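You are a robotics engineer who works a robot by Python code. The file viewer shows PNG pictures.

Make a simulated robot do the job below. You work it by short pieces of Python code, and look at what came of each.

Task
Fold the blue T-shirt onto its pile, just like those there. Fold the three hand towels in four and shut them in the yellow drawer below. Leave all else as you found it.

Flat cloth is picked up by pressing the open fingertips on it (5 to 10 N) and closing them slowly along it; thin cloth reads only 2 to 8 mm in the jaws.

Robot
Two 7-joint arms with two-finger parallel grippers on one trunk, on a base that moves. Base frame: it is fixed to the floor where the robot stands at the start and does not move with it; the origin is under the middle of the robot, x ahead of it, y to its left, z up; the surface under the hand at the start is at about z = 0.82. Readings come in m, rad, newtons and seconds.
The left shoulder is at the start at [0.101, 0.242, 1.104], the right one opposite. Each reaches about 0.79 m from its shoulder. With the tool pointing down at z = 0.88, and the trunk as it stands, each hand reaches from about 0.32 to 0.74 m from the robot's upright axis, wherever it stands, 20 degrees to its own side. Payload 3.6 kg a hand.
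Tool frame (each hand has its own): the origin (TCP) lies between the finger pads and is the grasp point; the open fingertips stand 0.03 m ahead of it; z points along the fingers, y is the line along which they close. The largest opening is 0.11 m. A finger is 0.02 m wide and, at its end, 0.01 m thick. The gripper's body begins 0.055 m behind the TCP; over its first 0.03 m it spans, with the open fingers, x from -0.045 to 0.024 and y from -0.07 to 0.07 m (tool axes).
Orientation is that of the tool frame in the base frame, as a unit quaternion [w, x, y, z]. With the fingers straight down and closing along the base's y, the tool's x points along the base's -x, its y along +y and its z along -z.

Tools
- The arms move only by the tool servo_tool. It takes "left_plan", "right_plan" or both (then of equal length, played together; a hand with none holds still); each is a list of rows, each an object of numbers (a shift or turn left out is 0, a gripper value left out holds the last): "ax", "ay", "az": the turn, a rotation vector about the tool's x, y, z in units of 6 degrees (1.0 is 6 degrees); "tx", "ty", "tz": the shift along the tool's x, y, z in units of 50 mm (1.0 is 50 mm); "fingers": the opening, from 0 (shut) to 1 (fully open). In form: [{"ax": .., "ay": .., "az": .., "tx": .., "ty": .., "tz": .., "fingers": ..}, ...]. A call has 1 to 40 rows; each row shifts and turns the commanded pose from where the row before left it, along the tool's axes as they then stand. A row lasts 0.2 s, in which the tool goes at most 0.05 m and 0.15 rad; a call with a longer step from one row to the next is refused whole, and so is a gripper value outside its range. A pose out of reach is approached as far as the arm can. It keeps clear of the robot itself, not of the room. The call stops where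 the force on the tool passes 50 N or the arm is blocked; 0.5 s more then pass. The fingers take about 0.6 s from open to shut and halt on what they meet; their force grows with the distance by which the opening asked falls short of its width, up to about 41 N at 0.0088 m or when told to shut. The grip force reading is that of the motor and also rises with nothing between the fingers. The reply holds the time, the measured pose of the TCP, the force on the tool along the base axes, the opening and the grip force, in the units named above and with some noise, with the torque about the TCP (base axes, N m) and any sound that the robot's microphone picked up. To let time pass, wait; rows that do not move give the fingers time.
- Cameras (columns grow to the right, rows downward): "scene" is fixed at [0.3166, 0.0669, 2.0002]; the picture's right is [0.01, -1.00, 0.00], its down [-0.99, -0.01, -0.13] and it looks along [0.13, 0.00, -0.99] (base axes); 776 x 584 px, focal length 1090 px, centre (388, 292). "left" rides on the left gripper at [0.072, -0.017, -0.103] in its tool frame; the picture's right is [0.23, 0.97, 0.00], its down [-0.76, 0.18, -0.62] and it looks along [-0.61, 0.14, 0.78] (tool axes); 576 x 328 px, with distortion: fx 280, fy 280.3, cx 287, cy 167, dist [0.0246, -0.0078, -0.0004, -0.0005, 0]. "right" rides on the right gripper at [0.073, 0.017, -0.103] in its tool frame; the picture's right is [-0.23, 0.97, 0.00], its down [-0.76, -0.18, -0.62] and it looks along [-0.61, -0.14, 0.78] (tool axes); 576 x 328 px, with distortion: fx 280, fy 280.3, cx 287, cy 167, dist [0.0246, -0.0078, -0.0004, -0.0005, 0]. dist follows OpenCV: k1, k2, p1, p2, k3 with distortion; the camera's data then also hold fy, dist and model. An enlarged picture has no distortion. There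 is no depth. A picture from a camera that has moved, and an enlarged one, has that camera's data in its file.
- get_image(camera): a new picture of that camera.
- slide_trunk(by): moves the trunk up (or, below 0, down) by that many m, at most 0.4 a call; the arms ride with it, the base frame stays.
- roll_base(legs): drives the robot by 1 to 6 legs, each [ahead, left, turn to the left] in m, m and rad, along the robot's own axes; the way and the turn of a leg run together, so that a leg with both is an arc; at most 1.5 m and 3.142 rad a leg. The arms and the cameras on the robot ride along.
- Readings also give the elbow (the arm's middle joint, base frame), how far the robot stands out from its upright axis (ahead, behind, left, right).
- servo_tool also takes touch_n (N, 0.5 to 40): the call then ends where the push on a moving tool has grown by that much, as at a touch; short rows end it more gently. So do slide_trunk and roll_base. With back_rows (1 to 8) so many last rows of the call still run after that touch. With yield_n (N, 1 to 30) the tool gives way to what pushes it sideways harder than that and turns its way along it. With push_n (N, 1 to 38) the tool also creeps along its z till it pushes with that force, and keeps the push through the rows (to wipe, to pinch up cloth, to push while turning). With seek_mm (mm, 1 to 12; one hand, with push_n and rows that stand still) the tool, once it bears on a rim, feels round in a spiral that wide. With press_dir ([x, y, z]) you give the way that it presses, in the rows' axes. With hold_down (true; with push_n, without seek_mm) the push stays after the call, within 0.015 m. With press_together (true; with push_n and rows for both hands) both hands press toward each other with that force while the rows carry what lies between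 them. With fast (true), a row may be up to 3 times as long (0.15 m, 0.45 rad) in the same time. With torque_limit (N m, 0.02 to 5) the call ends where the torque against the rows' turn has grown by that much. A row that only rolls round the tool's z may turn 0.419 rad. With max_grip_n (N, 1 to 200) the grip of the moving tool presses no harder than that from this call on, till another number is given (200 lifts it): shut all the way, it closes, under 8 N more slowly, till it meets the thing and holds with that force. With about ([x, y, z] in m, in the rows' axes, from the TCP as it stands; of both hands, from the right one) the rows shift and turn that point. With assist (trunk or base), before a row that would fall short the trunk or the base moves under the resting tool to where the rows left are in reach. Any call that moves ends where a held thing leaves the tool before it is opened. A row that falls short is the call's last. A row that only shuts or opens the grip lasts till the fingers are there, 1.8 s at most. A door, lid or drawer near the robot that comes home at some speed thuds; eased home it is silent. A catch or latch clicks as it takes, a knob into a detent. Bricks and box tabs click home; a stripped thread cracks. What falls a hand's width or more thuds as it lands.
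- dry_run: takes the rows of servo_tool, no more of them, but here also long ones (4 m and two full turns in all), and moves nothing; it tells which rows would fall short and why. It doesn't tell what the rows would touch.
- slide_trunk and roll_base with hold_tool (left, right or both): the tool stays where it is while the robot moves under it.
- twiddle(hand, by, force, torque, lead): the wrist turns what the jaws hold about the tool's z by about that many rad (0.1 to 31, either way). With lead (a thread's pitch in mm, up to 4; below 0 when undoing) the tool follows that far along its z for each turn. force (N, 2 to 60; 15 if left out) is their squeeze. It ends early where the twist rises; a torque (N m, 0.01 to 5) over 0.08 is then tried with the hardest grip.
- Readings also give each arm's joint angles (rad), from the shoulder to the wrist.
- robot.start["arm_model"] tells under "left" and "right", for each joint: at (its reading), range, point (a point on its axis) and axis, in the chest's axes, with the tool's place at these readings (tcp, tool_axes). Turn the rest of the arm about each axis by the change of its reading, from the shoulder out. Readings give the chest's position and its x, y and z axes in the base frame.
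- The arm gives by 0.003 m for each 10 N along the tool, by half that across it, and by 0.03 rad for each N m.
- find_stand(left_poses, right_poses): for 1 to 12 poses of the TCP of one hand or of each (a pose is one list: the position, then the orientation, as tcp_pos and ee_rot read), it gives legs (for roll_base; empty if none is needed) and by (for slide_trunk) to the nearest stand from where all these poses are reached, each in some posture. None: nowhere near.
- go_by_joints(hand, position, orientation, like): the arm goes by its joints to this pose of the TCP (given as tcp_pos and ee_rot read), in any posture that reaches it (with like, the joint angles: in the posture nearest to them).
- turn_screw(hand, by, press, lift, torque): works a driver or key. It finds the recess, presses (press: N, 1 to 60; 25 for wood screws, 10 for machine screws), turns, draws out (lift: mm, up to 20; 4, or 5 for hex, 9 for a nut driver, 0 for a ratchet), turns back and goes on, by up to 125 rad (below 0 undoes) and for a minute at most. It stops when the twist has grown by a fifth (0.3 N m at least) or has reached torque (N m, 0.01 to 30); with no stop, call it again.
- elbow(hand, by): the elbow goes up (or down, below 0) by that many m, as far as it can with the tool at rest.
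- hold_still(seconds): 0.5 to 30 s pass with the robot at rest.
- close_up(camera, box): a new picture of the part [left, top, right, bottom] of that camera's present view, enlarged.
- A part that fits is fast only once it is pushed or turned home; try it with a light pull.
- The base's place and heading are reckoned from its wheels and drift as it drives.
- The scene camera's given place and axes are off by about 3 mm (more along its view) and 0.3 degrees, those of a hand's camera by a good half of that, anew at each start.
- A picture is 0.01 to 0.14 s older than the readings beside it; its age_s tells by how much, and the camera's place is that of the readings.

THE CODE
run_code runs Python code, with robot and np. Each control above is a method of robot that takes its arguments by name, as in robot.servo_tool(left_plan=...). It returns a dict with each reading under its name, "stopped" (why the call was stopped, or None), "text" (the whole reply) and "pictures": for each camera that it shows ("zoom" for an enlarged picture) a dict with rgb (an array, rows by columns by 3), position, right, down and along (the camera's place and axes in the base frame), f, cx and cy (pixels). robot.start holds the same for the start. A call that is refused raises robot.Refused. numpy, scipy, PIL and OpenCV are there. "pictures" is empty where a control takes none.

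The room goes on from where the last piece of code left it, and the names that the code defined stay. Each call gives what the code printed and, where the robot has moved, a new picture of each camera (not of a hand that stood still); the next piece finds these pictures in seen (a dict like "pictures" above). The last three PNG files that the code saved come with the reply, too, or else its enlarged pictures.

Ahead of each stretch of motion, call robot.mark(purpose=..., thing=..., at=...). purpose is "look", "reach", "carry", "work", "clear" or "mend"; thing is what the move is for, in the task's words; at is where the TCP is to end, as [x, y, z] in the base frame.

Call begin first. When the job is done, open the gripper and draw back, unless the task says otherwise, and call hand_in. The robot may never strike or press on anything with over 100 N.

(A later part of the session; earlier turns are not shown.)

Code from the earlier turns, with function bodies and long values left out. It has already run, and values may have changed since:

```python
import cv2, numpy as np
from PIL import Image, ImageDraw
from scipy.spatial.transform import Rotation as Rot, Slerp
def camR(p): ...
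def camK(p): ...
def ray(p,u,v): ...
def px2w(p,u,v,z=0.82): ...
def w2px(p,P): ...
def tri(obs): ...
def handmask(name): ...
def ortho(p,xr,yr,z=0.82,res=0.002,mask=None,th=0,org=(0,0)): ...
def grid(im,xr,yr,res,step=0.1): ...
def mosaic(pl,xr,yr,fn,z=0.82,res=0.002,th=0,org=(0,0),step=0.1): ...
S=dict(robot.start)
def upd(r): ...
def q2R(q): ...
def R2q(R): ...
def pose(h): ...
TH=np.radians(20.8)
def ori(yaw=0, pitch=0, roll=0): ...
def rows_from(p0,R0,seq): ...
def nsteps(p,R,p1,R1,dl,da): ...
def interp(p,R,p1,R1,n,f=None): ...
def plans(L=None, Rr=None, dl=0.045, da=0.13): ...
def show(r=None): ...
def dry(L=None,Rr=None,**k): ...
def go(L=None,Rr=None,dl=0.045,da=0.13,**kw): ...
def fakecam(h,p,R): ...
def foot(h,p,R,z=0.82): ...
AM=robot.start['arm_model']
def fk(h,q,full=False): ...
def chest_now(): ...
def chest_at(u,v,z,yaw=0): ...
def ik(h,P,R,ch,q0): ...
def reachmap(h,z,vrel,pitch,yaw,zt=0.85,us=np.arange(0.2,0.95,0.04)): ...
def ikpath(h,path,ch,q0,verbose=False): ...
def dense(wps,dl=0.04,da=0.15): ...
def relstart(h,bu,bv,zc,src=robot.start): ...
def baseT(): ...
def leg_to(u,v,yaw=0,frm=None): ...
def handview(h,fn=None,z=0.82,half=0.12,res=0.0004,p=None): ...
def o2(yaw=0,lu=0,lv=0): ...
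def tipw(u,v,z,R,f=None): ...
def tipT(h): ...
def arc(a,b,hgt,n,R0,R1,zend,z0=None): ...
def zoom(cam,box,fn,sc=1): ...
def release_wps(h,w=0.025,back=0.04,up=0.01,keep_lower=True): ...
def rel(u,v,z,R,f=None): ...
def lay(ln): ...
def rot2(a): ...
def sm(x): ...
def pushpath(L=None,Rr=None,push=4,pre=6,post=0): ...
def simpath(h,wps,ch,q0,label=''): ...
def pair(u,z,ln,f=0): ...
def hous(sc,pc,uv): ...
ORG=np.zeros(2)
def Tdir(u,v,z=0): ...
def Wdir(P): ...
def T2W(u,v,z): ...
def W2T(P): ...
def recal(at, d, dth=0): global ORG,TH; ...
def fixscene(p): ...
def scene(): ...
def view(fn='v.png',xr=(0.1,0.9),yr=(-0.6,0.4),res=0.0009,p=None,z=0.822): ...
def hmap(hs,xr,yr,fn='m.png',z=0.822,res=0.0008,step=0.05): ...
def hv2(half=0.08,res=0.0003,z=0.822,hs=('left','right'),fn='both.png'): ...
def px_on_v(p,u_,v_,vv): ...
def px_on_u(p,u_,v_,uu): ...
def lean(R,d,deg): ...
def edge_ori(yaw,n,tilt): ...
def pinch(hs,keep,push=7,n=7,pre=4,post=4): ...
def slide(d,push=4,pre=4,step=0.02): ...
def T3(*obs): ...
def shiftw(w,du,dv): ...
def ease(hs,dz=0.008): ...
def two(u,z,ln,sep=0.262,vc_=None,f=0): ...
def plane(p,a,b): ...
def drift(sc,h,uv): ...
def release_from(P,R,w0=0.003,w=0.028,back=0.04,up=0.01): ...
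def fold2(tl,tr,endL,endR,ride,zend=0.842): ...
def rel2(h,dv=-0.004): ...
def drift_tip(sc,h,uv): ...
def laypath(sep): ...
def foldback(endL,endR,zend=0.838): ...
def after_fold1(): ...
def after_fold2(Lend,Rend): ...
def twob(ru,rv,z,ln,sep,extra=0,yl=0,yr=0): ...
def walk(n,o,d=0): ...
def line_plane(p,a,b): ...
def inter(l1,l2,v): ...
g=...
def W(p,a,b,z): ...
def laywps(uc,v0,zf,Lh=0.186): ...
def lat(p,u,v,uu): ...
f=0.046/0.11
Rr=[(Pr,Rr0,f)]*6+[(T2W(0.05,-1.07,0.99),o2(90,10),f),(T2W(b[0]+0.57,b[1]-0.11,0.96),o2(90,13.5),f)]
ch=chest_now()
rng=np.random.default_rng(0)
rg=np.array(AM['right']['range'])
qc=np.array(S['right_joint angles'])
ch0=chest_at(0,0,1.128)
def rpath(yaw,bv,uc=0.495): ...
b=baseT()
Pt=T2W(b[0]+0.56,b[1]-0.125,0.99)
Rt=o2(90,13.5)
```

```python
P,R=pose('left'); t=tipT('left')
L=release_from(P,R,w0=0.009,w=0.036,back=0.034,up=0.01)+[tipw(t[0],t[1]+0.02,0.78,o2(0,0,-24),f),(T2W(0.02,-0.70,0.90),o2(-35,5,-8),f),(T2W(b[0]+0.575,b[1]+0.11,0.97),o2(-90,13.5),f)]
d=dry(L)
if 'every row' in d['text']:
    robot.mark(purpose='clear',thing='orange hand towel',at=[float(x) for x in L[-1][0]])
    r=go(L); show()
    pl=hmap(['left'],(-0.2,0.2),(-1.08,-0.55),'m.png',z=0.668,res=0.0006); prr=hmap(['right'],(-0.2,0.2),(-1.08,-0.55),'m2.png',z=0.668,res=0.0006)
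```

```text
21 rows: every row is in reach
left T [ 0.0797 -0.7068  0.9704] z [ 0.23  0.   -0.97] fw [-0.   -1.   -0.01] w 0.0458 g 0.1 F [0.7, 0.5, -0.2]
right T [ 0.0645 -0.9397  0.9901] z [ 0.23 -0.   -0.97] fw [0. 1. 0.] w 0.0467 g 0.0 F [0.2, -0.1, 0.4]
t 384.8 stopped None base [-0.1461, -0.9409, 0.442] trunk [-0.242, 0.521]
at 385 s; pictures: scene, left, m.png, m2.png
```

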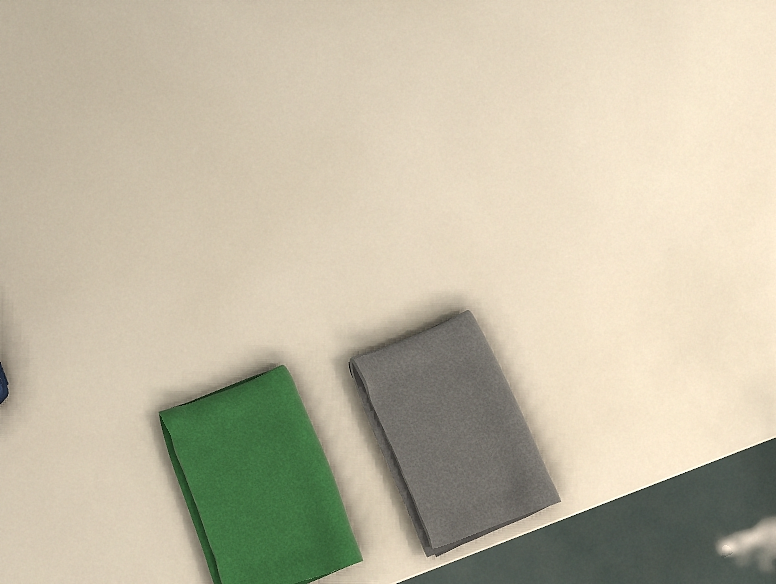

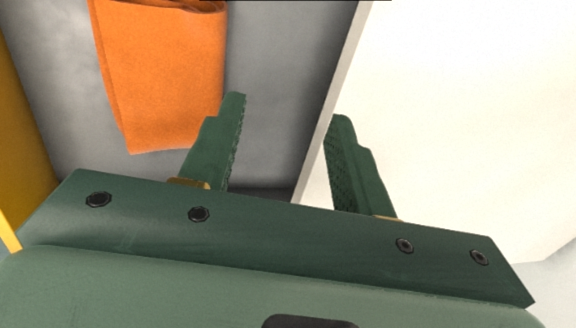

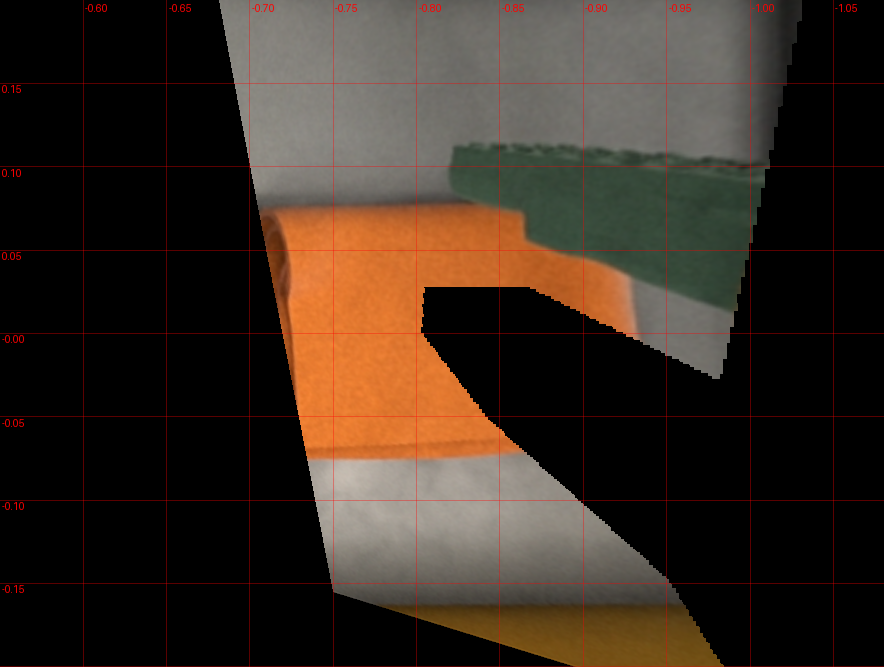

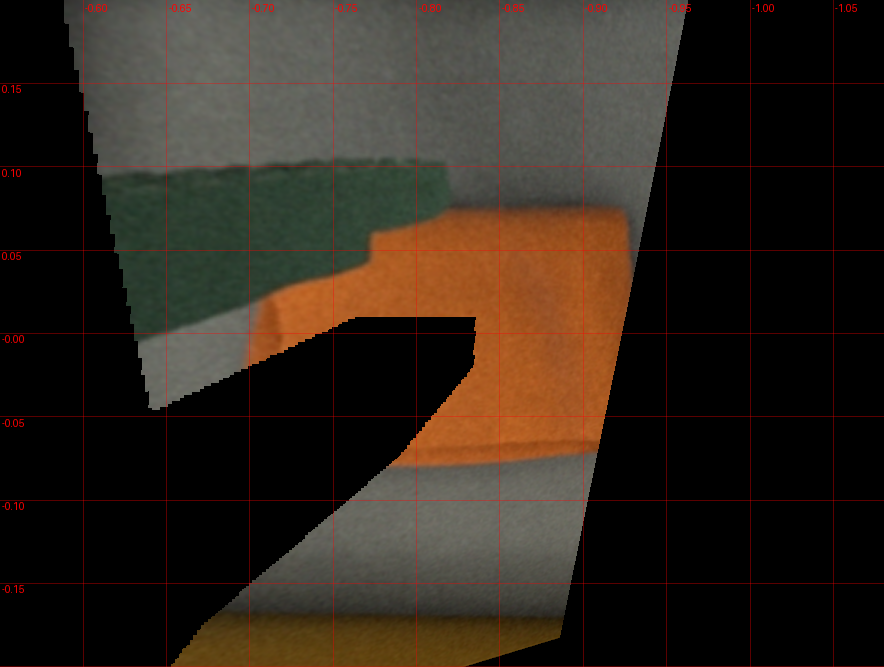

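```python
Z1=zoom('left',(40,0,320,170),'z1.png',1.6); Z2=zoom('right',(270,0,550,170),'z2.png',1.6)
```

```text
at 385 s; pictures: z1.png, z2.png
```

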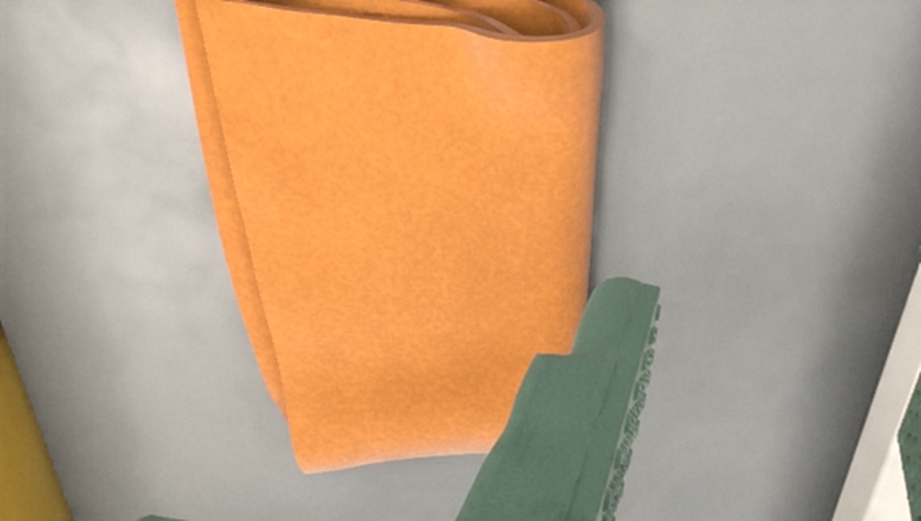

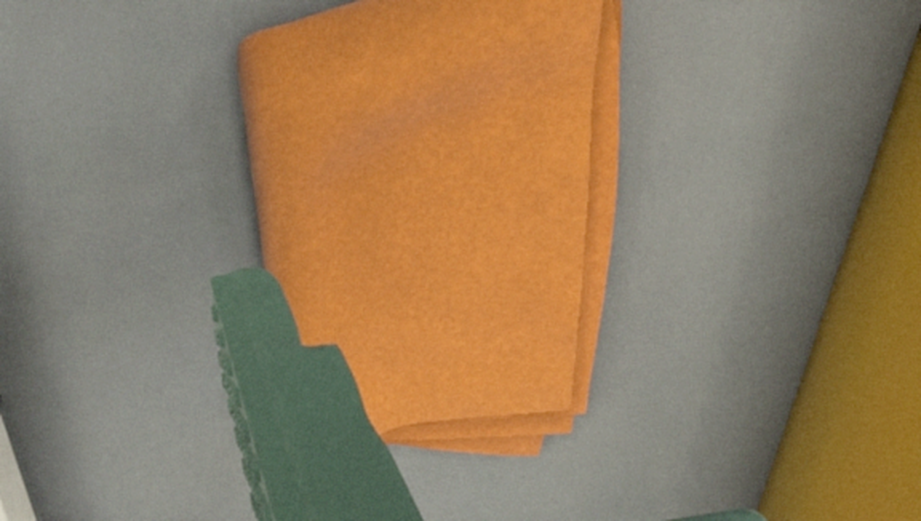

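```python
import cv2
def avgzoom(cam,box,n=4):
    Zs=[robot.close_up(camera=cam,box=list(box))['pictures']['zoom'] for _ in range(n)]
    Z=dict(Zs[0]); Z['rgb']=np.mean([z['rgb'].astype(np.float32) for z in Zs],0); return Z
def samp(Zs,U,V,Zz):
    Pw=np.stack([ORG[0]+U*np.cos(TH)-V*np.sin(TH),ORG[1]+U*np.sin(TH)+V*np.cos(TH),Zz+0*U],-1)
    out=np.zeros(U.shape,np.float32); m=np.zeros(U.shape,bool)
    for Z in Zs:
        d=Pw-np.array(Z['position']); w=d@np.array(Z['along']); x=Z['f']*(d@np.array(Z['right']))/w+Z['cx']; y=Z['f']*(d@np.array(Z['down']))/w+Z['cy']
        H,Wd=Z['rgb'].shape[:2]; ok=(x>2)&(x<Wd-3)&(y>2)&(y<H-3)&~m
        im=cv2.remap(Z['hp'],x.astype(np.float32),y.astype(np.float32),cv2.INTER_LINEAR); out[ok]=im[ok]; m|=ok
    return out,m
def prep(Z):
    gr=np.log(Z['rgb'].sum(2)+5).astype(np.float32); Z['hp']=np.clip(cv2.GaussianBlur(gr,(0,0),1.5)-cv2.GaussianBlur(gr,(0,0),7),-0.03,0.03); return Z
ZLs=[prep(avgzoom('left',b_)) for b_ in[(80,0,240,90),(80,72,240,162)]]
ZRs=[prep(avgzoom('right',b_)) for b_ in[(325,0,485,90),(325,72,485,162)]]
res=0.0006; U,V=np.meshgrid(np.arange(0.09,-0.09,-res),np.arange(-0.68,-0.96,-res),indexing='ij')
zs=np.arange(0.652,0.70,0.0007); best=None
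for du in np.arange(-0.008,0.0081,0.001):
    C=[]
    for z in zs:
        a,ma=samp(ZLs,U,V,z); b_,mb=samp(ZRs,U+du,V,z); s=14
        c=cv2.GaussianBlur(a*b_,(0,0),s)/np.sqrt(cv2.GaussianBlur(a*a,(0,0),s)*cv2.GaussianBlur(b_*b_,(0,0),s)+1e-12); c[~(ma&mb)]=0; C.append(c)
    C=np.array(C); roi=(np.abs(U+0.01)<0.04)&(V<-0.76)&(V>-0.9); sc_=C.max(0)[roi].mean(); print(round(du,3),round(float(sc_),3),end='; ')
    if best is None or sc_>best[0]: best=(sc_,du,C)
C=best[2]; Hh=zs[C.argmax(0)]; Q=C.max(0)
im=cv2.applyColorMap(np.clip((Hh-0.655)/0.04*255,0,255).astype(np.uint8),cv2.COLORMAP_JET)[...,::-1].copy(); im[Q<0.3]=0
grid(im,(-0.09,0.09),(-0.96,-0.68),res,0.02).resize((932,600)).save('m.png')
print()
for u in(0.04,0.01,-0.02,-0.05):
    i=np.argmin(np.abs(U[:,0]-u)); print(u,[f'{(Hh[i,j]-0.655)*1000:.0f}' if Q[i,j]>0.3 else '-' for j in range(33,U.shape[1],25)])
```

```text
-0.008 0.139; -0.007 0.155; -0.006 0.206; -0.005 0.481; -0.004 0.644; -0.003 0.426; -0.002 0.16; -0.001 0.122; 0.0 0.124; 0.001 0.126; 0.002 0.136; 0.003 0.145; 0.004 0.137; 0.005 0.13; 0.006 0.133; 0.007 0.125; 0.008 0.125; 
0.04 ['-', '-', '-', '-', '-', '-', '19', '18', '17', '17', '17', '-', '-', '-', '-', '-', '-', '-']
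0.01 ['-', '-', '20', '19', '18', '17', '17', '17', '17', '17', '17', '17', '-', '-', '-', '-', '-', '-']
-0.02 ['-', '-', '21', '20', '18', '18', '18', '17', '17', '17', '17', '17', '-', '-', '-', '-', '-', '-']
-0.05 ['-', '-', '22', '22', '21', '21', '21', '20', '19', '20', '21', '19', '-', '-', '-', '-', '-', '-']
at 385 s; pictures: m.png
```

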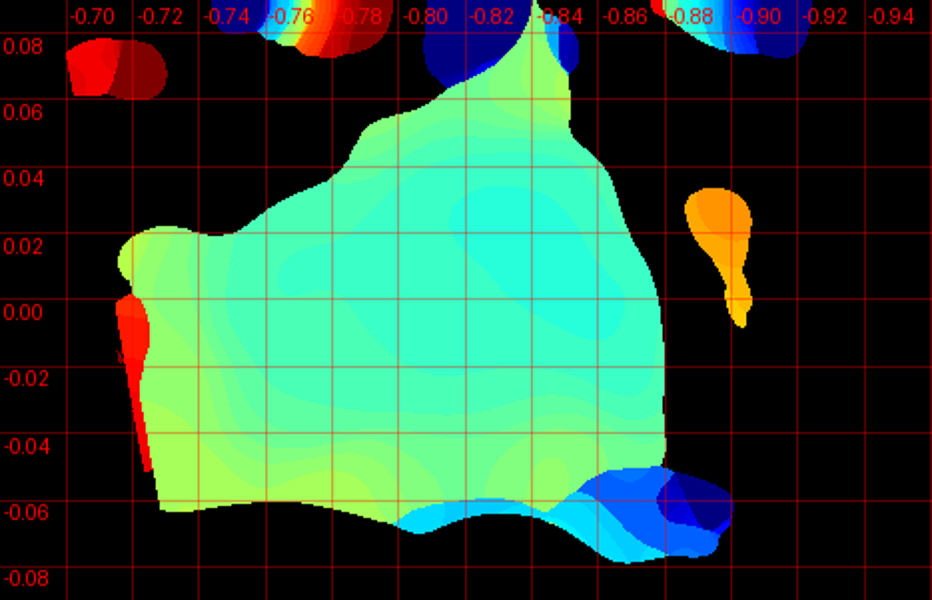

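```python
ZLs=[prep(avgzoom('left',b_,6)) for b_ in[(100,100,210,162),(90,55,200,117),(80,0,240,90)]]
ZRs=[prep(avgzoom('right',b_,6)) for b_ in[(375,0,485,62),(325,0,435,62),(325,40,485,130)]]
res=0.0005; U,V=np.meshgrid(np.arange(0.07,-0.085,-res),np.arange(-0.82,-0.95,-res),indexing='ij')
bestQ=np.full(U.shape,-1.0); bestH=np.zeros(U.shape)
for sv in np.arange(-0.7,0.41,0.1):
  for su in(-0.2,0,0.2):
    for z0 in np.arange(0.61,0.73,0.0007):
        Zz=z0+sv*(V+0.89)+su*(U+0.01); okz=(Zz>0.664)&(Zz<0.71)
        if okz.mean()<0.05: continue
        a,ma=samp(ZLs,U,V,Zz); b_,mb=samp(ZRs,U-0.004,V,Zz); s=11
        f_=lambda x:cv2.blur(cv2.blur(x,(21,41)),(15,25))
        c=f_(a*b_)/np.sqrt(f_(a*a)*f_(b_*b_)+1e-12); c[~(ma&mb&okz)]=-1
        m=c>bestQ; bestQ[m]=c[m]; bestH[m]=Zz[m]
im=cv2.applyColorMap(np.clip((bestH-0.655)/0.05*255,0,255).astype(np.uint8),cv2.COLORMAP_JET)[...,::-1].copy(); im[bestQ<0.42]=0
grid(im,(-0.085,0.07),(-0.95,-0.82),res,0.02).resize((650,775)).save('m.png')
print('v',V[0,::20].round(2))
for u in(0.04,0.02,0.0,-0.02,-0.04,-0.055):
    i=np.argmin(np.abs(U[:,0]-u)); print(u,[f'{(bestH[i,j]-0.655)*1000:.0f}' if bestQ[i,j]>0.42 else '-' for j in range(0,U.shape[1],20)])
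Image.fromarray(np.vstack([g(np.clip(ZLs[0]['rgb'],0,255)),g(np.clip(ZRs[0]['rgb'],0,255))])).resize((864,978)).save('z1.png')
```

```text
v [-0.82 -0.83 -0.84 -0.85 -0.86 -0.87 -0.88 -0.89 -0.9  -0.91 -0.92 -0.93 -0.94]
0.04 ['17', '17', '18', '18', '20', '23', '-', '29', '-', '-', '-', '-', '-']
0.02 ['17', '17', '17', '17', '17', '19', '23', '28', '30', '-', '-', '-', '-']
0.0 ['17', '17', '17', '17', '17', '17', '20', '24', '-', '-', '-', '-', '-']
-0.02 ['18', '18', '18', '18', '17', '17', '-', '-', '-', '-', '-', '-', '-']
-0.04 ['19', '19', '21', '21', '-', '-', '-', '-', '-', '-', '-', '-', '-']
-0.055 ['20', '-', '-', '-', '-', '-', '-', '-', '-', '-', '-', '-', '-']
at 385 s; pictures: m.png, z1.png
```

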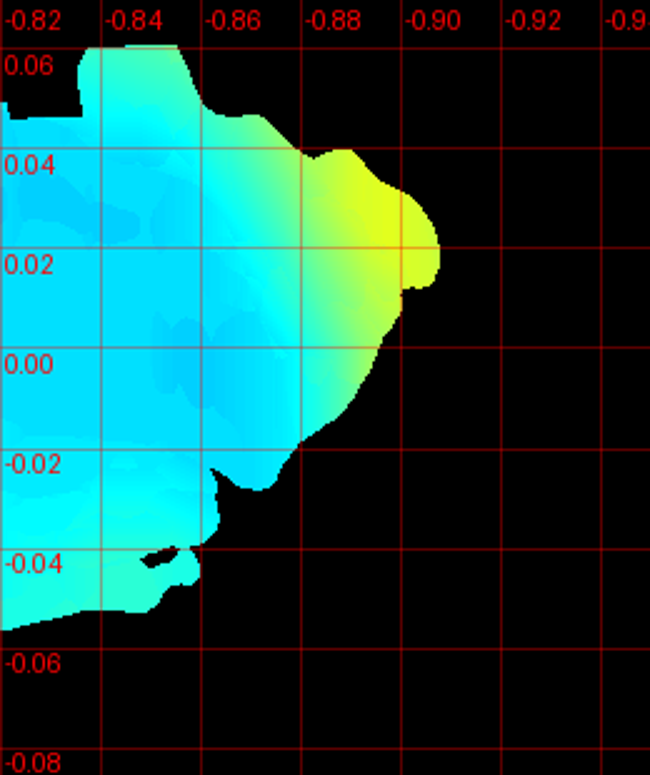

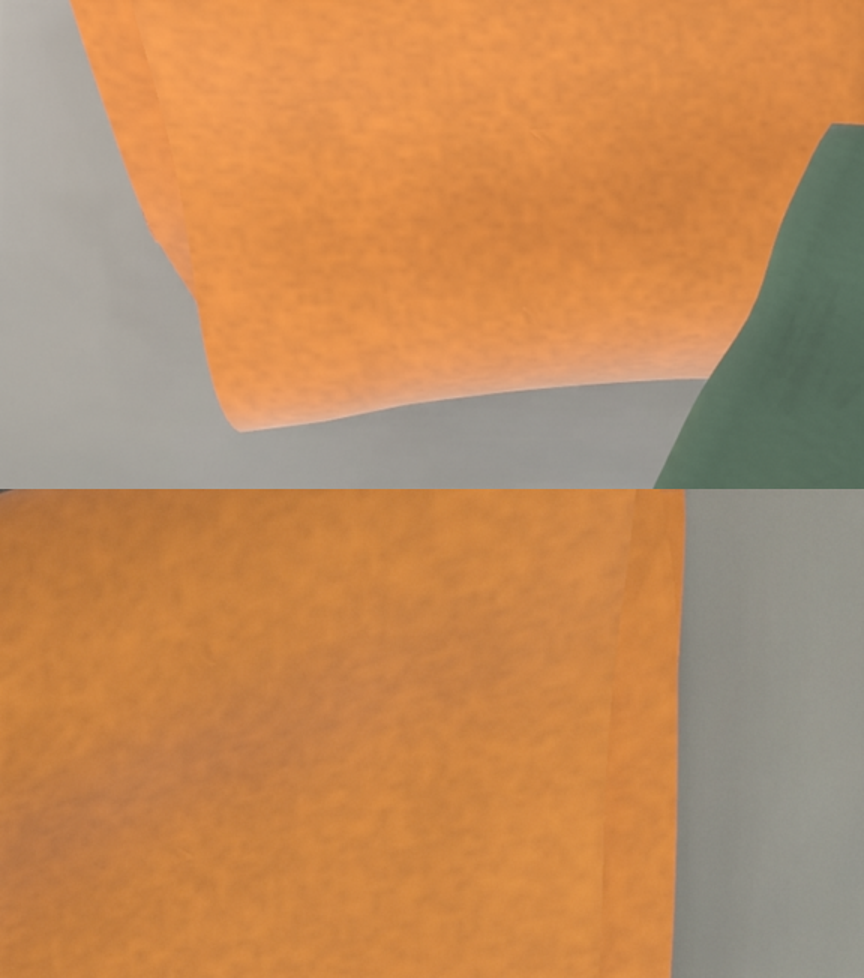

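```python
DRAW=dict(TH=TH,ORG=np.array(ORG).copy())
robot.mark(purpose='reach',thing='grey and green hand towels',at=[float(x) for x in T2W(0.22,-0.01,0.86)])
r=upd(robot.roll_base(legs=[leg_to(-0.385,-0.005,0)])); show(); print(baseT(),tipT('left'),tipT('right'))
view('v.png',(0.1,0.5),(-0.35,0.3),0.0006)
hmap(['left'],(0.1,0.5),(-0.35,0.3),'m.png',z=0.826,res=0.0007); hmap(['right'],(0.1,0.5),(-0.35,0.3),'m2.png',z=0.826,res=0.0007)
```

```text
left T [0.1902 0.0971 0.9698] z [ 0.23  0.01 -0.97] fw [ 0.   -1.   -0.01] w 0.0458 g 0.0 F [0.5, 0.4, -0.2]
right T [ 0.1762 -0.1364  0.9906] z [ 0.23  0.   -0.97] fw [0. 1. 0.] w 0.0467 g 0.1 F [0.2, 0.0, 0.6]
t 389.3 stopped None base [-0.3876, -0.172, 0.444] trunk [-0.241, 0.522]
[-0.384  -0.0172  0.0393] [0.1972 0.0973 0.9406] [ 0.1831 -0.1364  0.9614]
at 389 s; pictures: scene, right, left, v.png, m.png, m2.png
```

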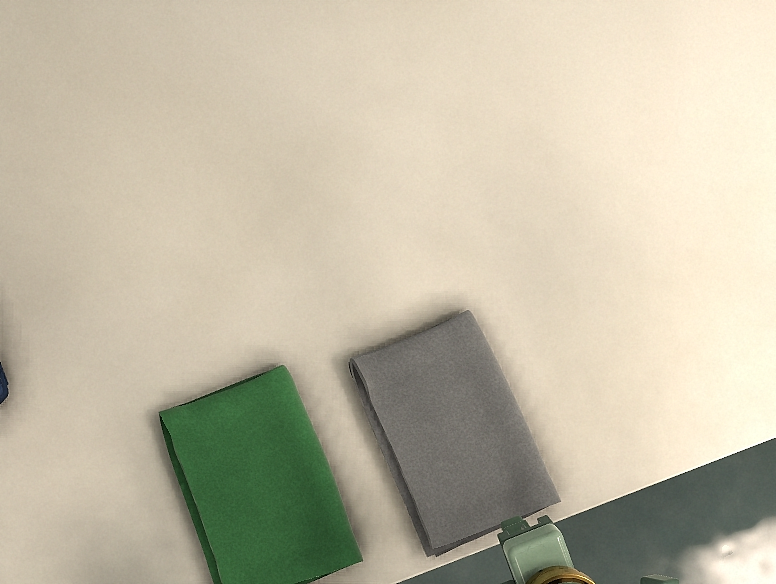

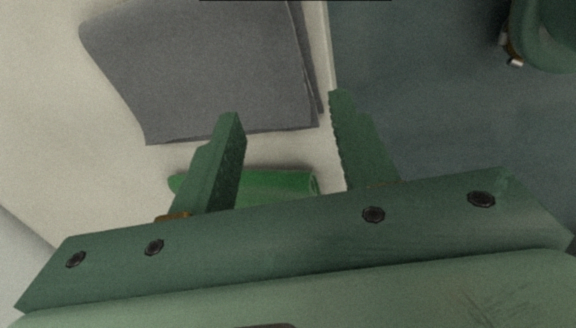

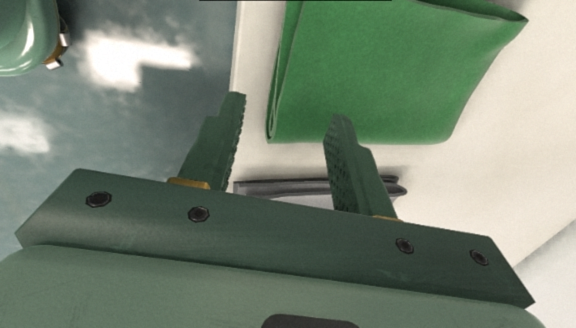

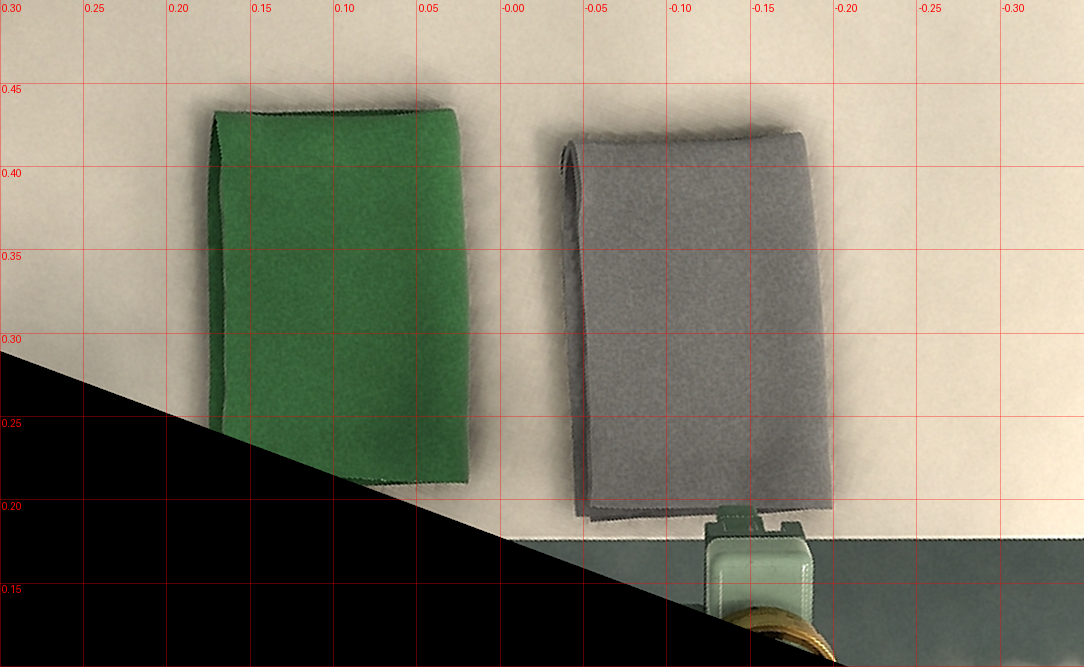

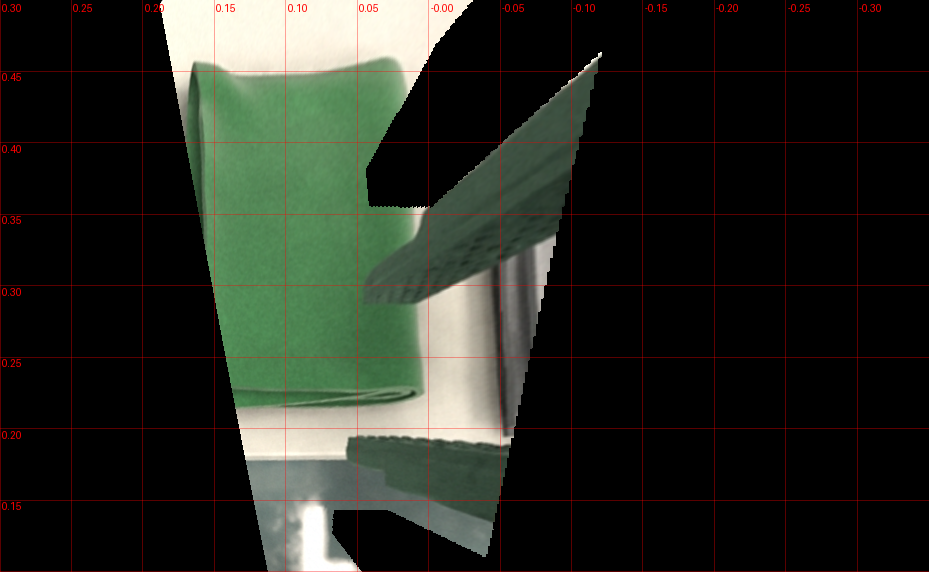

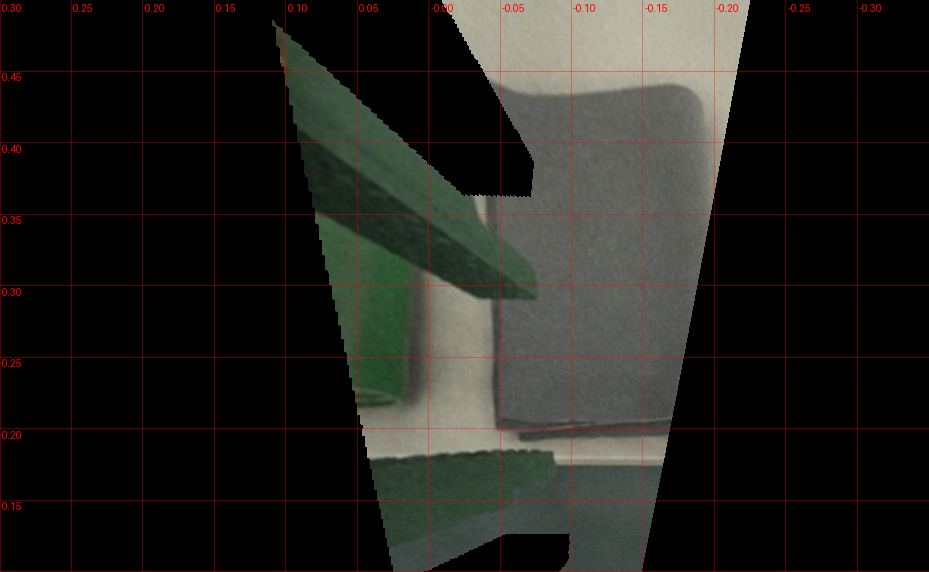

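```python
RL_=Rot.from_euler('z',np.radians(0.5))*o2(-90,13.5); RR_=Rot.from_euler('z',np.radians(2))*o2(90,13)
L=[tipw(0.226,0.093,0.885,RL_,f),tipw(0.233,0.093,0.852,RL_,f)]; Rr=[tipw(0.206,-0.125,0.89,RR_,f),tipw(0.2125,-0.124,0.852,RR_,f)]
d=dry(L,Rr)
if 'every row' in d['text']:
    r=go(L,Rr); show(); print(tipT('left'),tipT('right')); hv2(0.07,0.00025,0.825)
    print(W2T(seen['left']['position']) if 0 else '',[W2T(fakecam(h,*pose(h))['position']).round(3) for h in('left','right')])
```

```text
3 rows: every row is in reach
left T [0.2255 0.0923 0.8815] z [ 0.23  0.   -0.97] fw [ 0. -1. -0.] w 0.0458 g 0.0 F [0.8, 0.3, -0.1]
right T [ 0.2055 -0.1254  0.8811] z [ 0.22  0.   -0.97] fw [-0.03  1.   -0.  ] w 0.0467 g 0.0 F [0.4, -0.4, 0.8]
t 390.4 stopped None base [-0.3875, -0.1723, 0.444] trunk [-0.241, 0.522]
[0.2325 0.0923 0.8523] [ 0.2123 -0.1253  0.8519]
 [array([0.185, 0.164, 0.978]), array([ 0.168, -0.199,  0.978])]
at 390 s; pictures: scene, right, left, both.png
```

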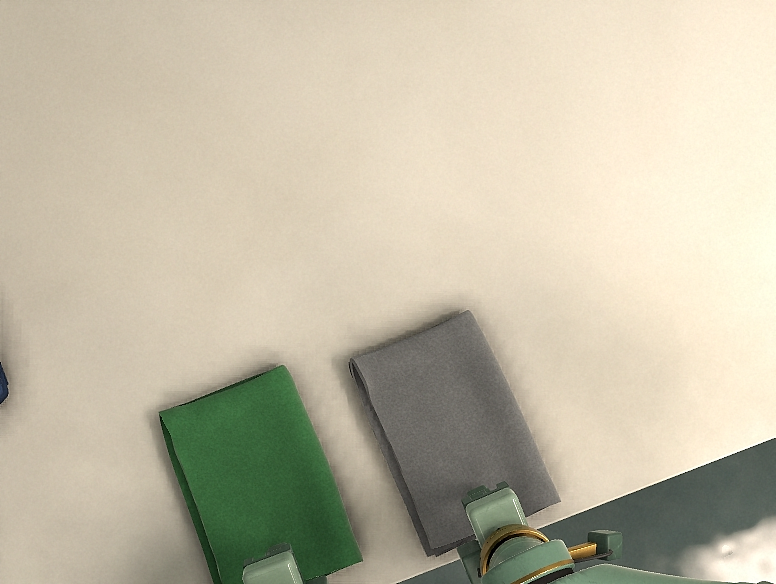

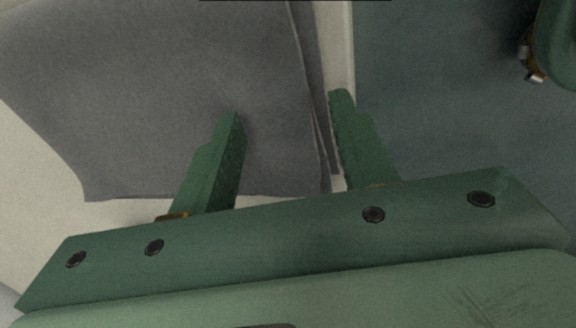

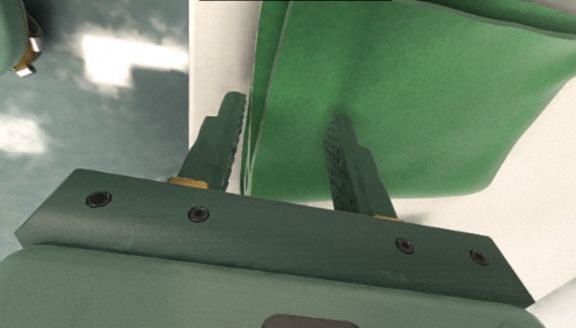

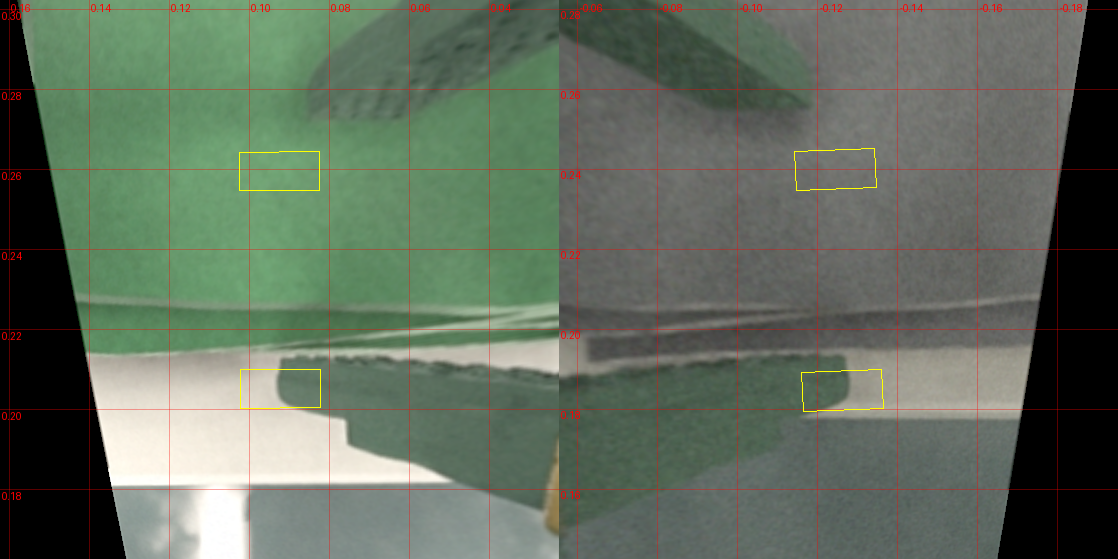

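```python
r=go([tipw(0.235,0.093,0.834,RL_,f)],[tipw(0.214,-0.124,0.834,RR_,f)])
r=pinch(['left','right'],{'left':(1,0),'right':(1,0.035)},push=7,n=9); show(); print(tipT('left'),tipT('right'))
r=ease(['left','right']); show()
Z=zoom('left',(150,0,450,220),'z1.png',1.2); Z=zoom('right',(130,0,430,220),'z2.png',1.2)
```

```text
left T [0.2473 0.0925 0.8628] z [ 0.24  0.   -0.97] fw [ 0.01 -1.   -0.  ] w 0.0092 g 40.6 F [-1.4, -0.3, 6.8]
right T [ 0.2271 -0.1234  0.8621] z [ 0.22  0.01 -0.97] fw [-0.04  1.   -0.  ] w 0.0092 g 41.4 F [-1.5, -0.7, 5.5]
t 394.6 stopped None base [-0.3875, -0.1723, 0.444] trunk [-0.241, 0.522]
[0.2546 0.0926 0.8337] [ 0.2338 -0.1231  0.8329]
left T [0.2482 0.0929 0.8675] z [ 0.24  0.   -0.97] fw [ 0.01 -1.    0.  ] w 0.009 g 40.4 F [0.1, -0.1, 1.3]
right T [ 0.2281 -0.1223  0.8671] z [ 0.22  0.01 -0.98] fw [-0.04  1.    0.  ] w 0.0092 g 40.5 F [0.3, -0.3, 1.0]
t 395.7 stopped None base [-0.3875, -0.1722, 0.444] trunk [-0.241, 0.522]
at 396 s; pictures: scene, right, left, z1.png, z2.png
```

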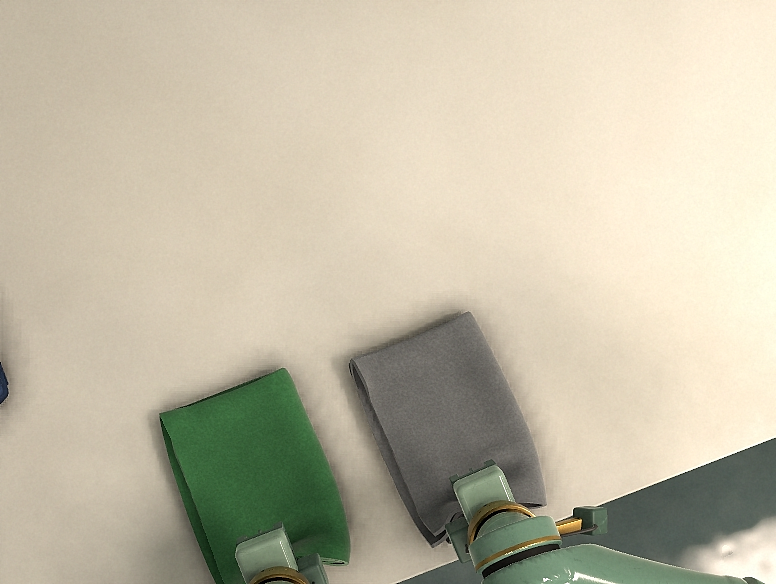

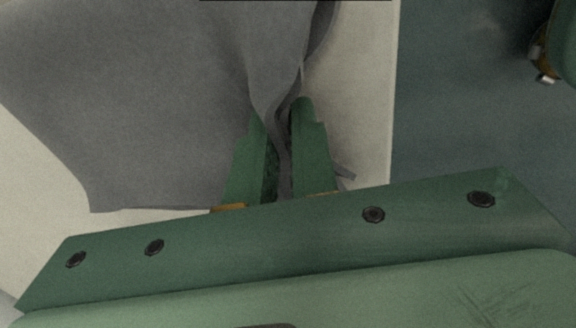

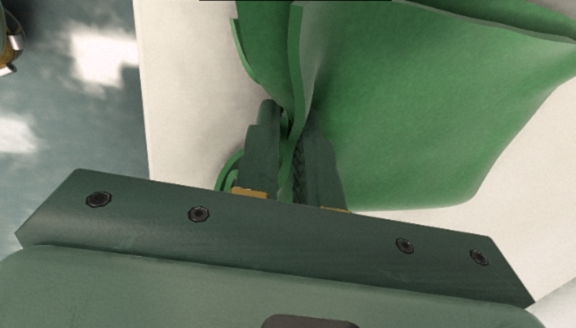

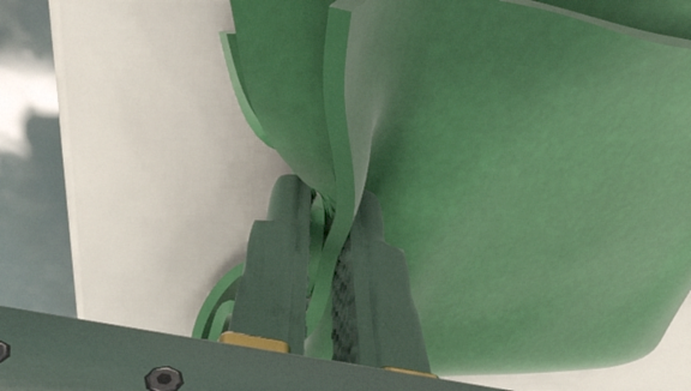

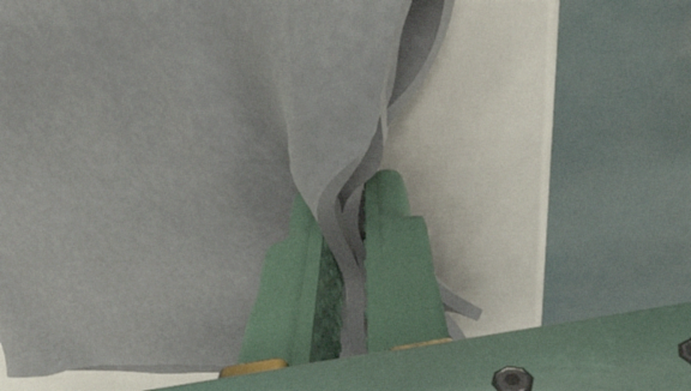

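```python
def zs(cam,box,fn,sc=2,gam=0.6,n=5):
    Z=avgzoom(cam,box,n); a=np.clip(Z['rgb'],0,255); a=a/np.percentile(a,99.5); a=(255*np.clip(a,0,1)**gam).astype(np.uint8)
    im=Image.fromarray(a); im.resize((int(im.width*sc),int(im.height*sc)),Image.LANCZOS).save(fn); return Z
zs('left',(200,60,360,150),'z1.png',2); zs('right',(210,45,380,145),'z2.png',2,0.8); zs('scene',(300,440,600,584),'z3.png',1.5,0.7);
```

```text
at 396 s; pictures: z1.png, z2.png, z3.png
```

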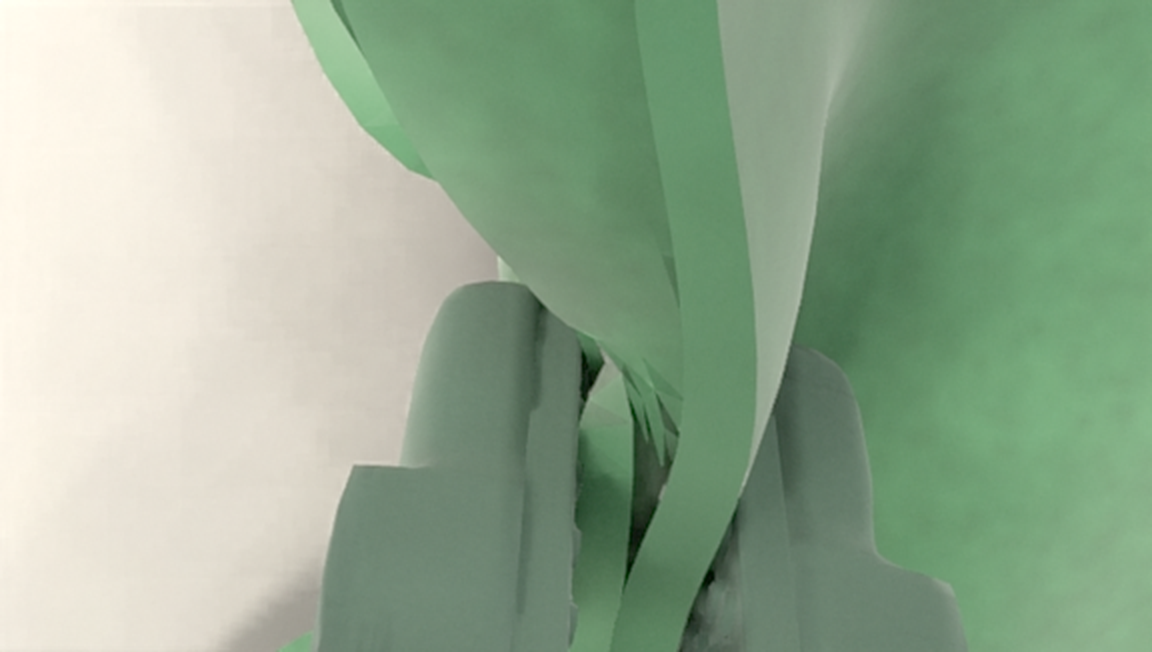

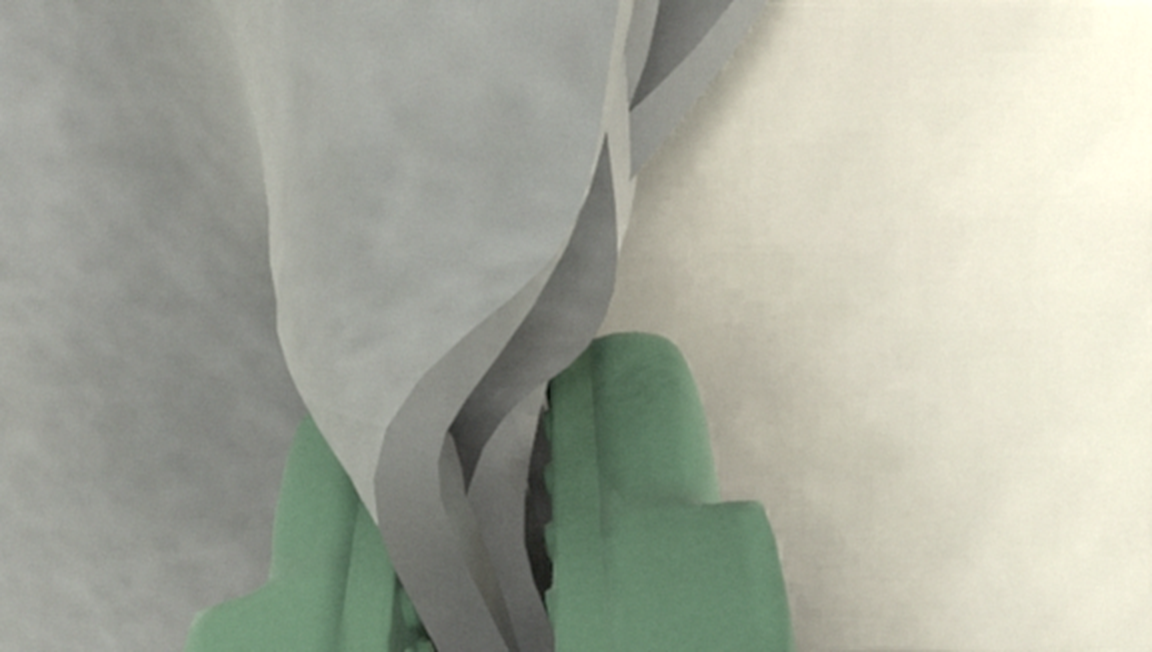

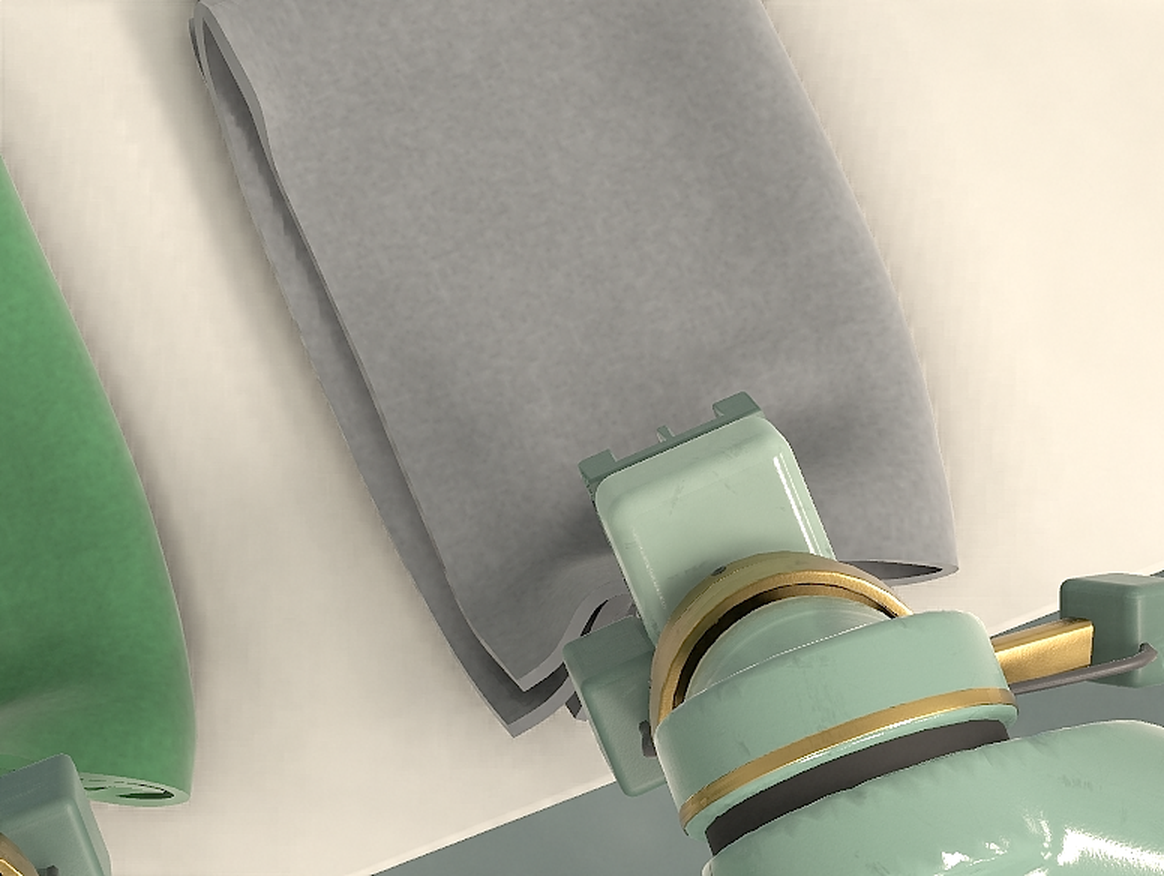

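```python
robot.mark(purpose='carry',thing='grey and green hand towels',at=[float(x) for x in T2W(0.25,-0.01,1.085)])
L=[tipw(0.257,0.093,0.86,o2(-90,15),0),tipw(0.263,0.093,0.895,o2(-90,18),0)]; Rr=[tipw(0.237,-0.123,0.86,o2(91,15),0),tipw(0.243,-0.123,0.895,o2(91,18),0)]
r=go(L,Rr,dl=0.03); show()
zs('left',(170,0,400,210),'z1.png',1.5,0.7,3); zs('right',(170,0,400,210),'z2.png',1.5,0.8,3); zs('scene',(140,380,600,584),'z3.png',1.5,0.7,2);
```

```text
left T [0.2547 0.0929 0.9232] z [ 0.3   0.   -0.95] fw [ 0. -1.  0.] w 0.0085 g 38.3 F [0.7, 0.5, -0.8]
right T [ 0.2338 -0.124   0.9229] z [ 0.31  0.   -0.95] fw [-0.02  1.   -0.  ] w 0.0092 g 41.4 F [0.6, 0.4, 0.3]
t 396.9 stopped None base [-0.3875, -0.1723, 0.444] trunk [-0.241, 0.522]
at 397 s; pictures: scene, right, left, z1.png, z2.png, z3.png
```

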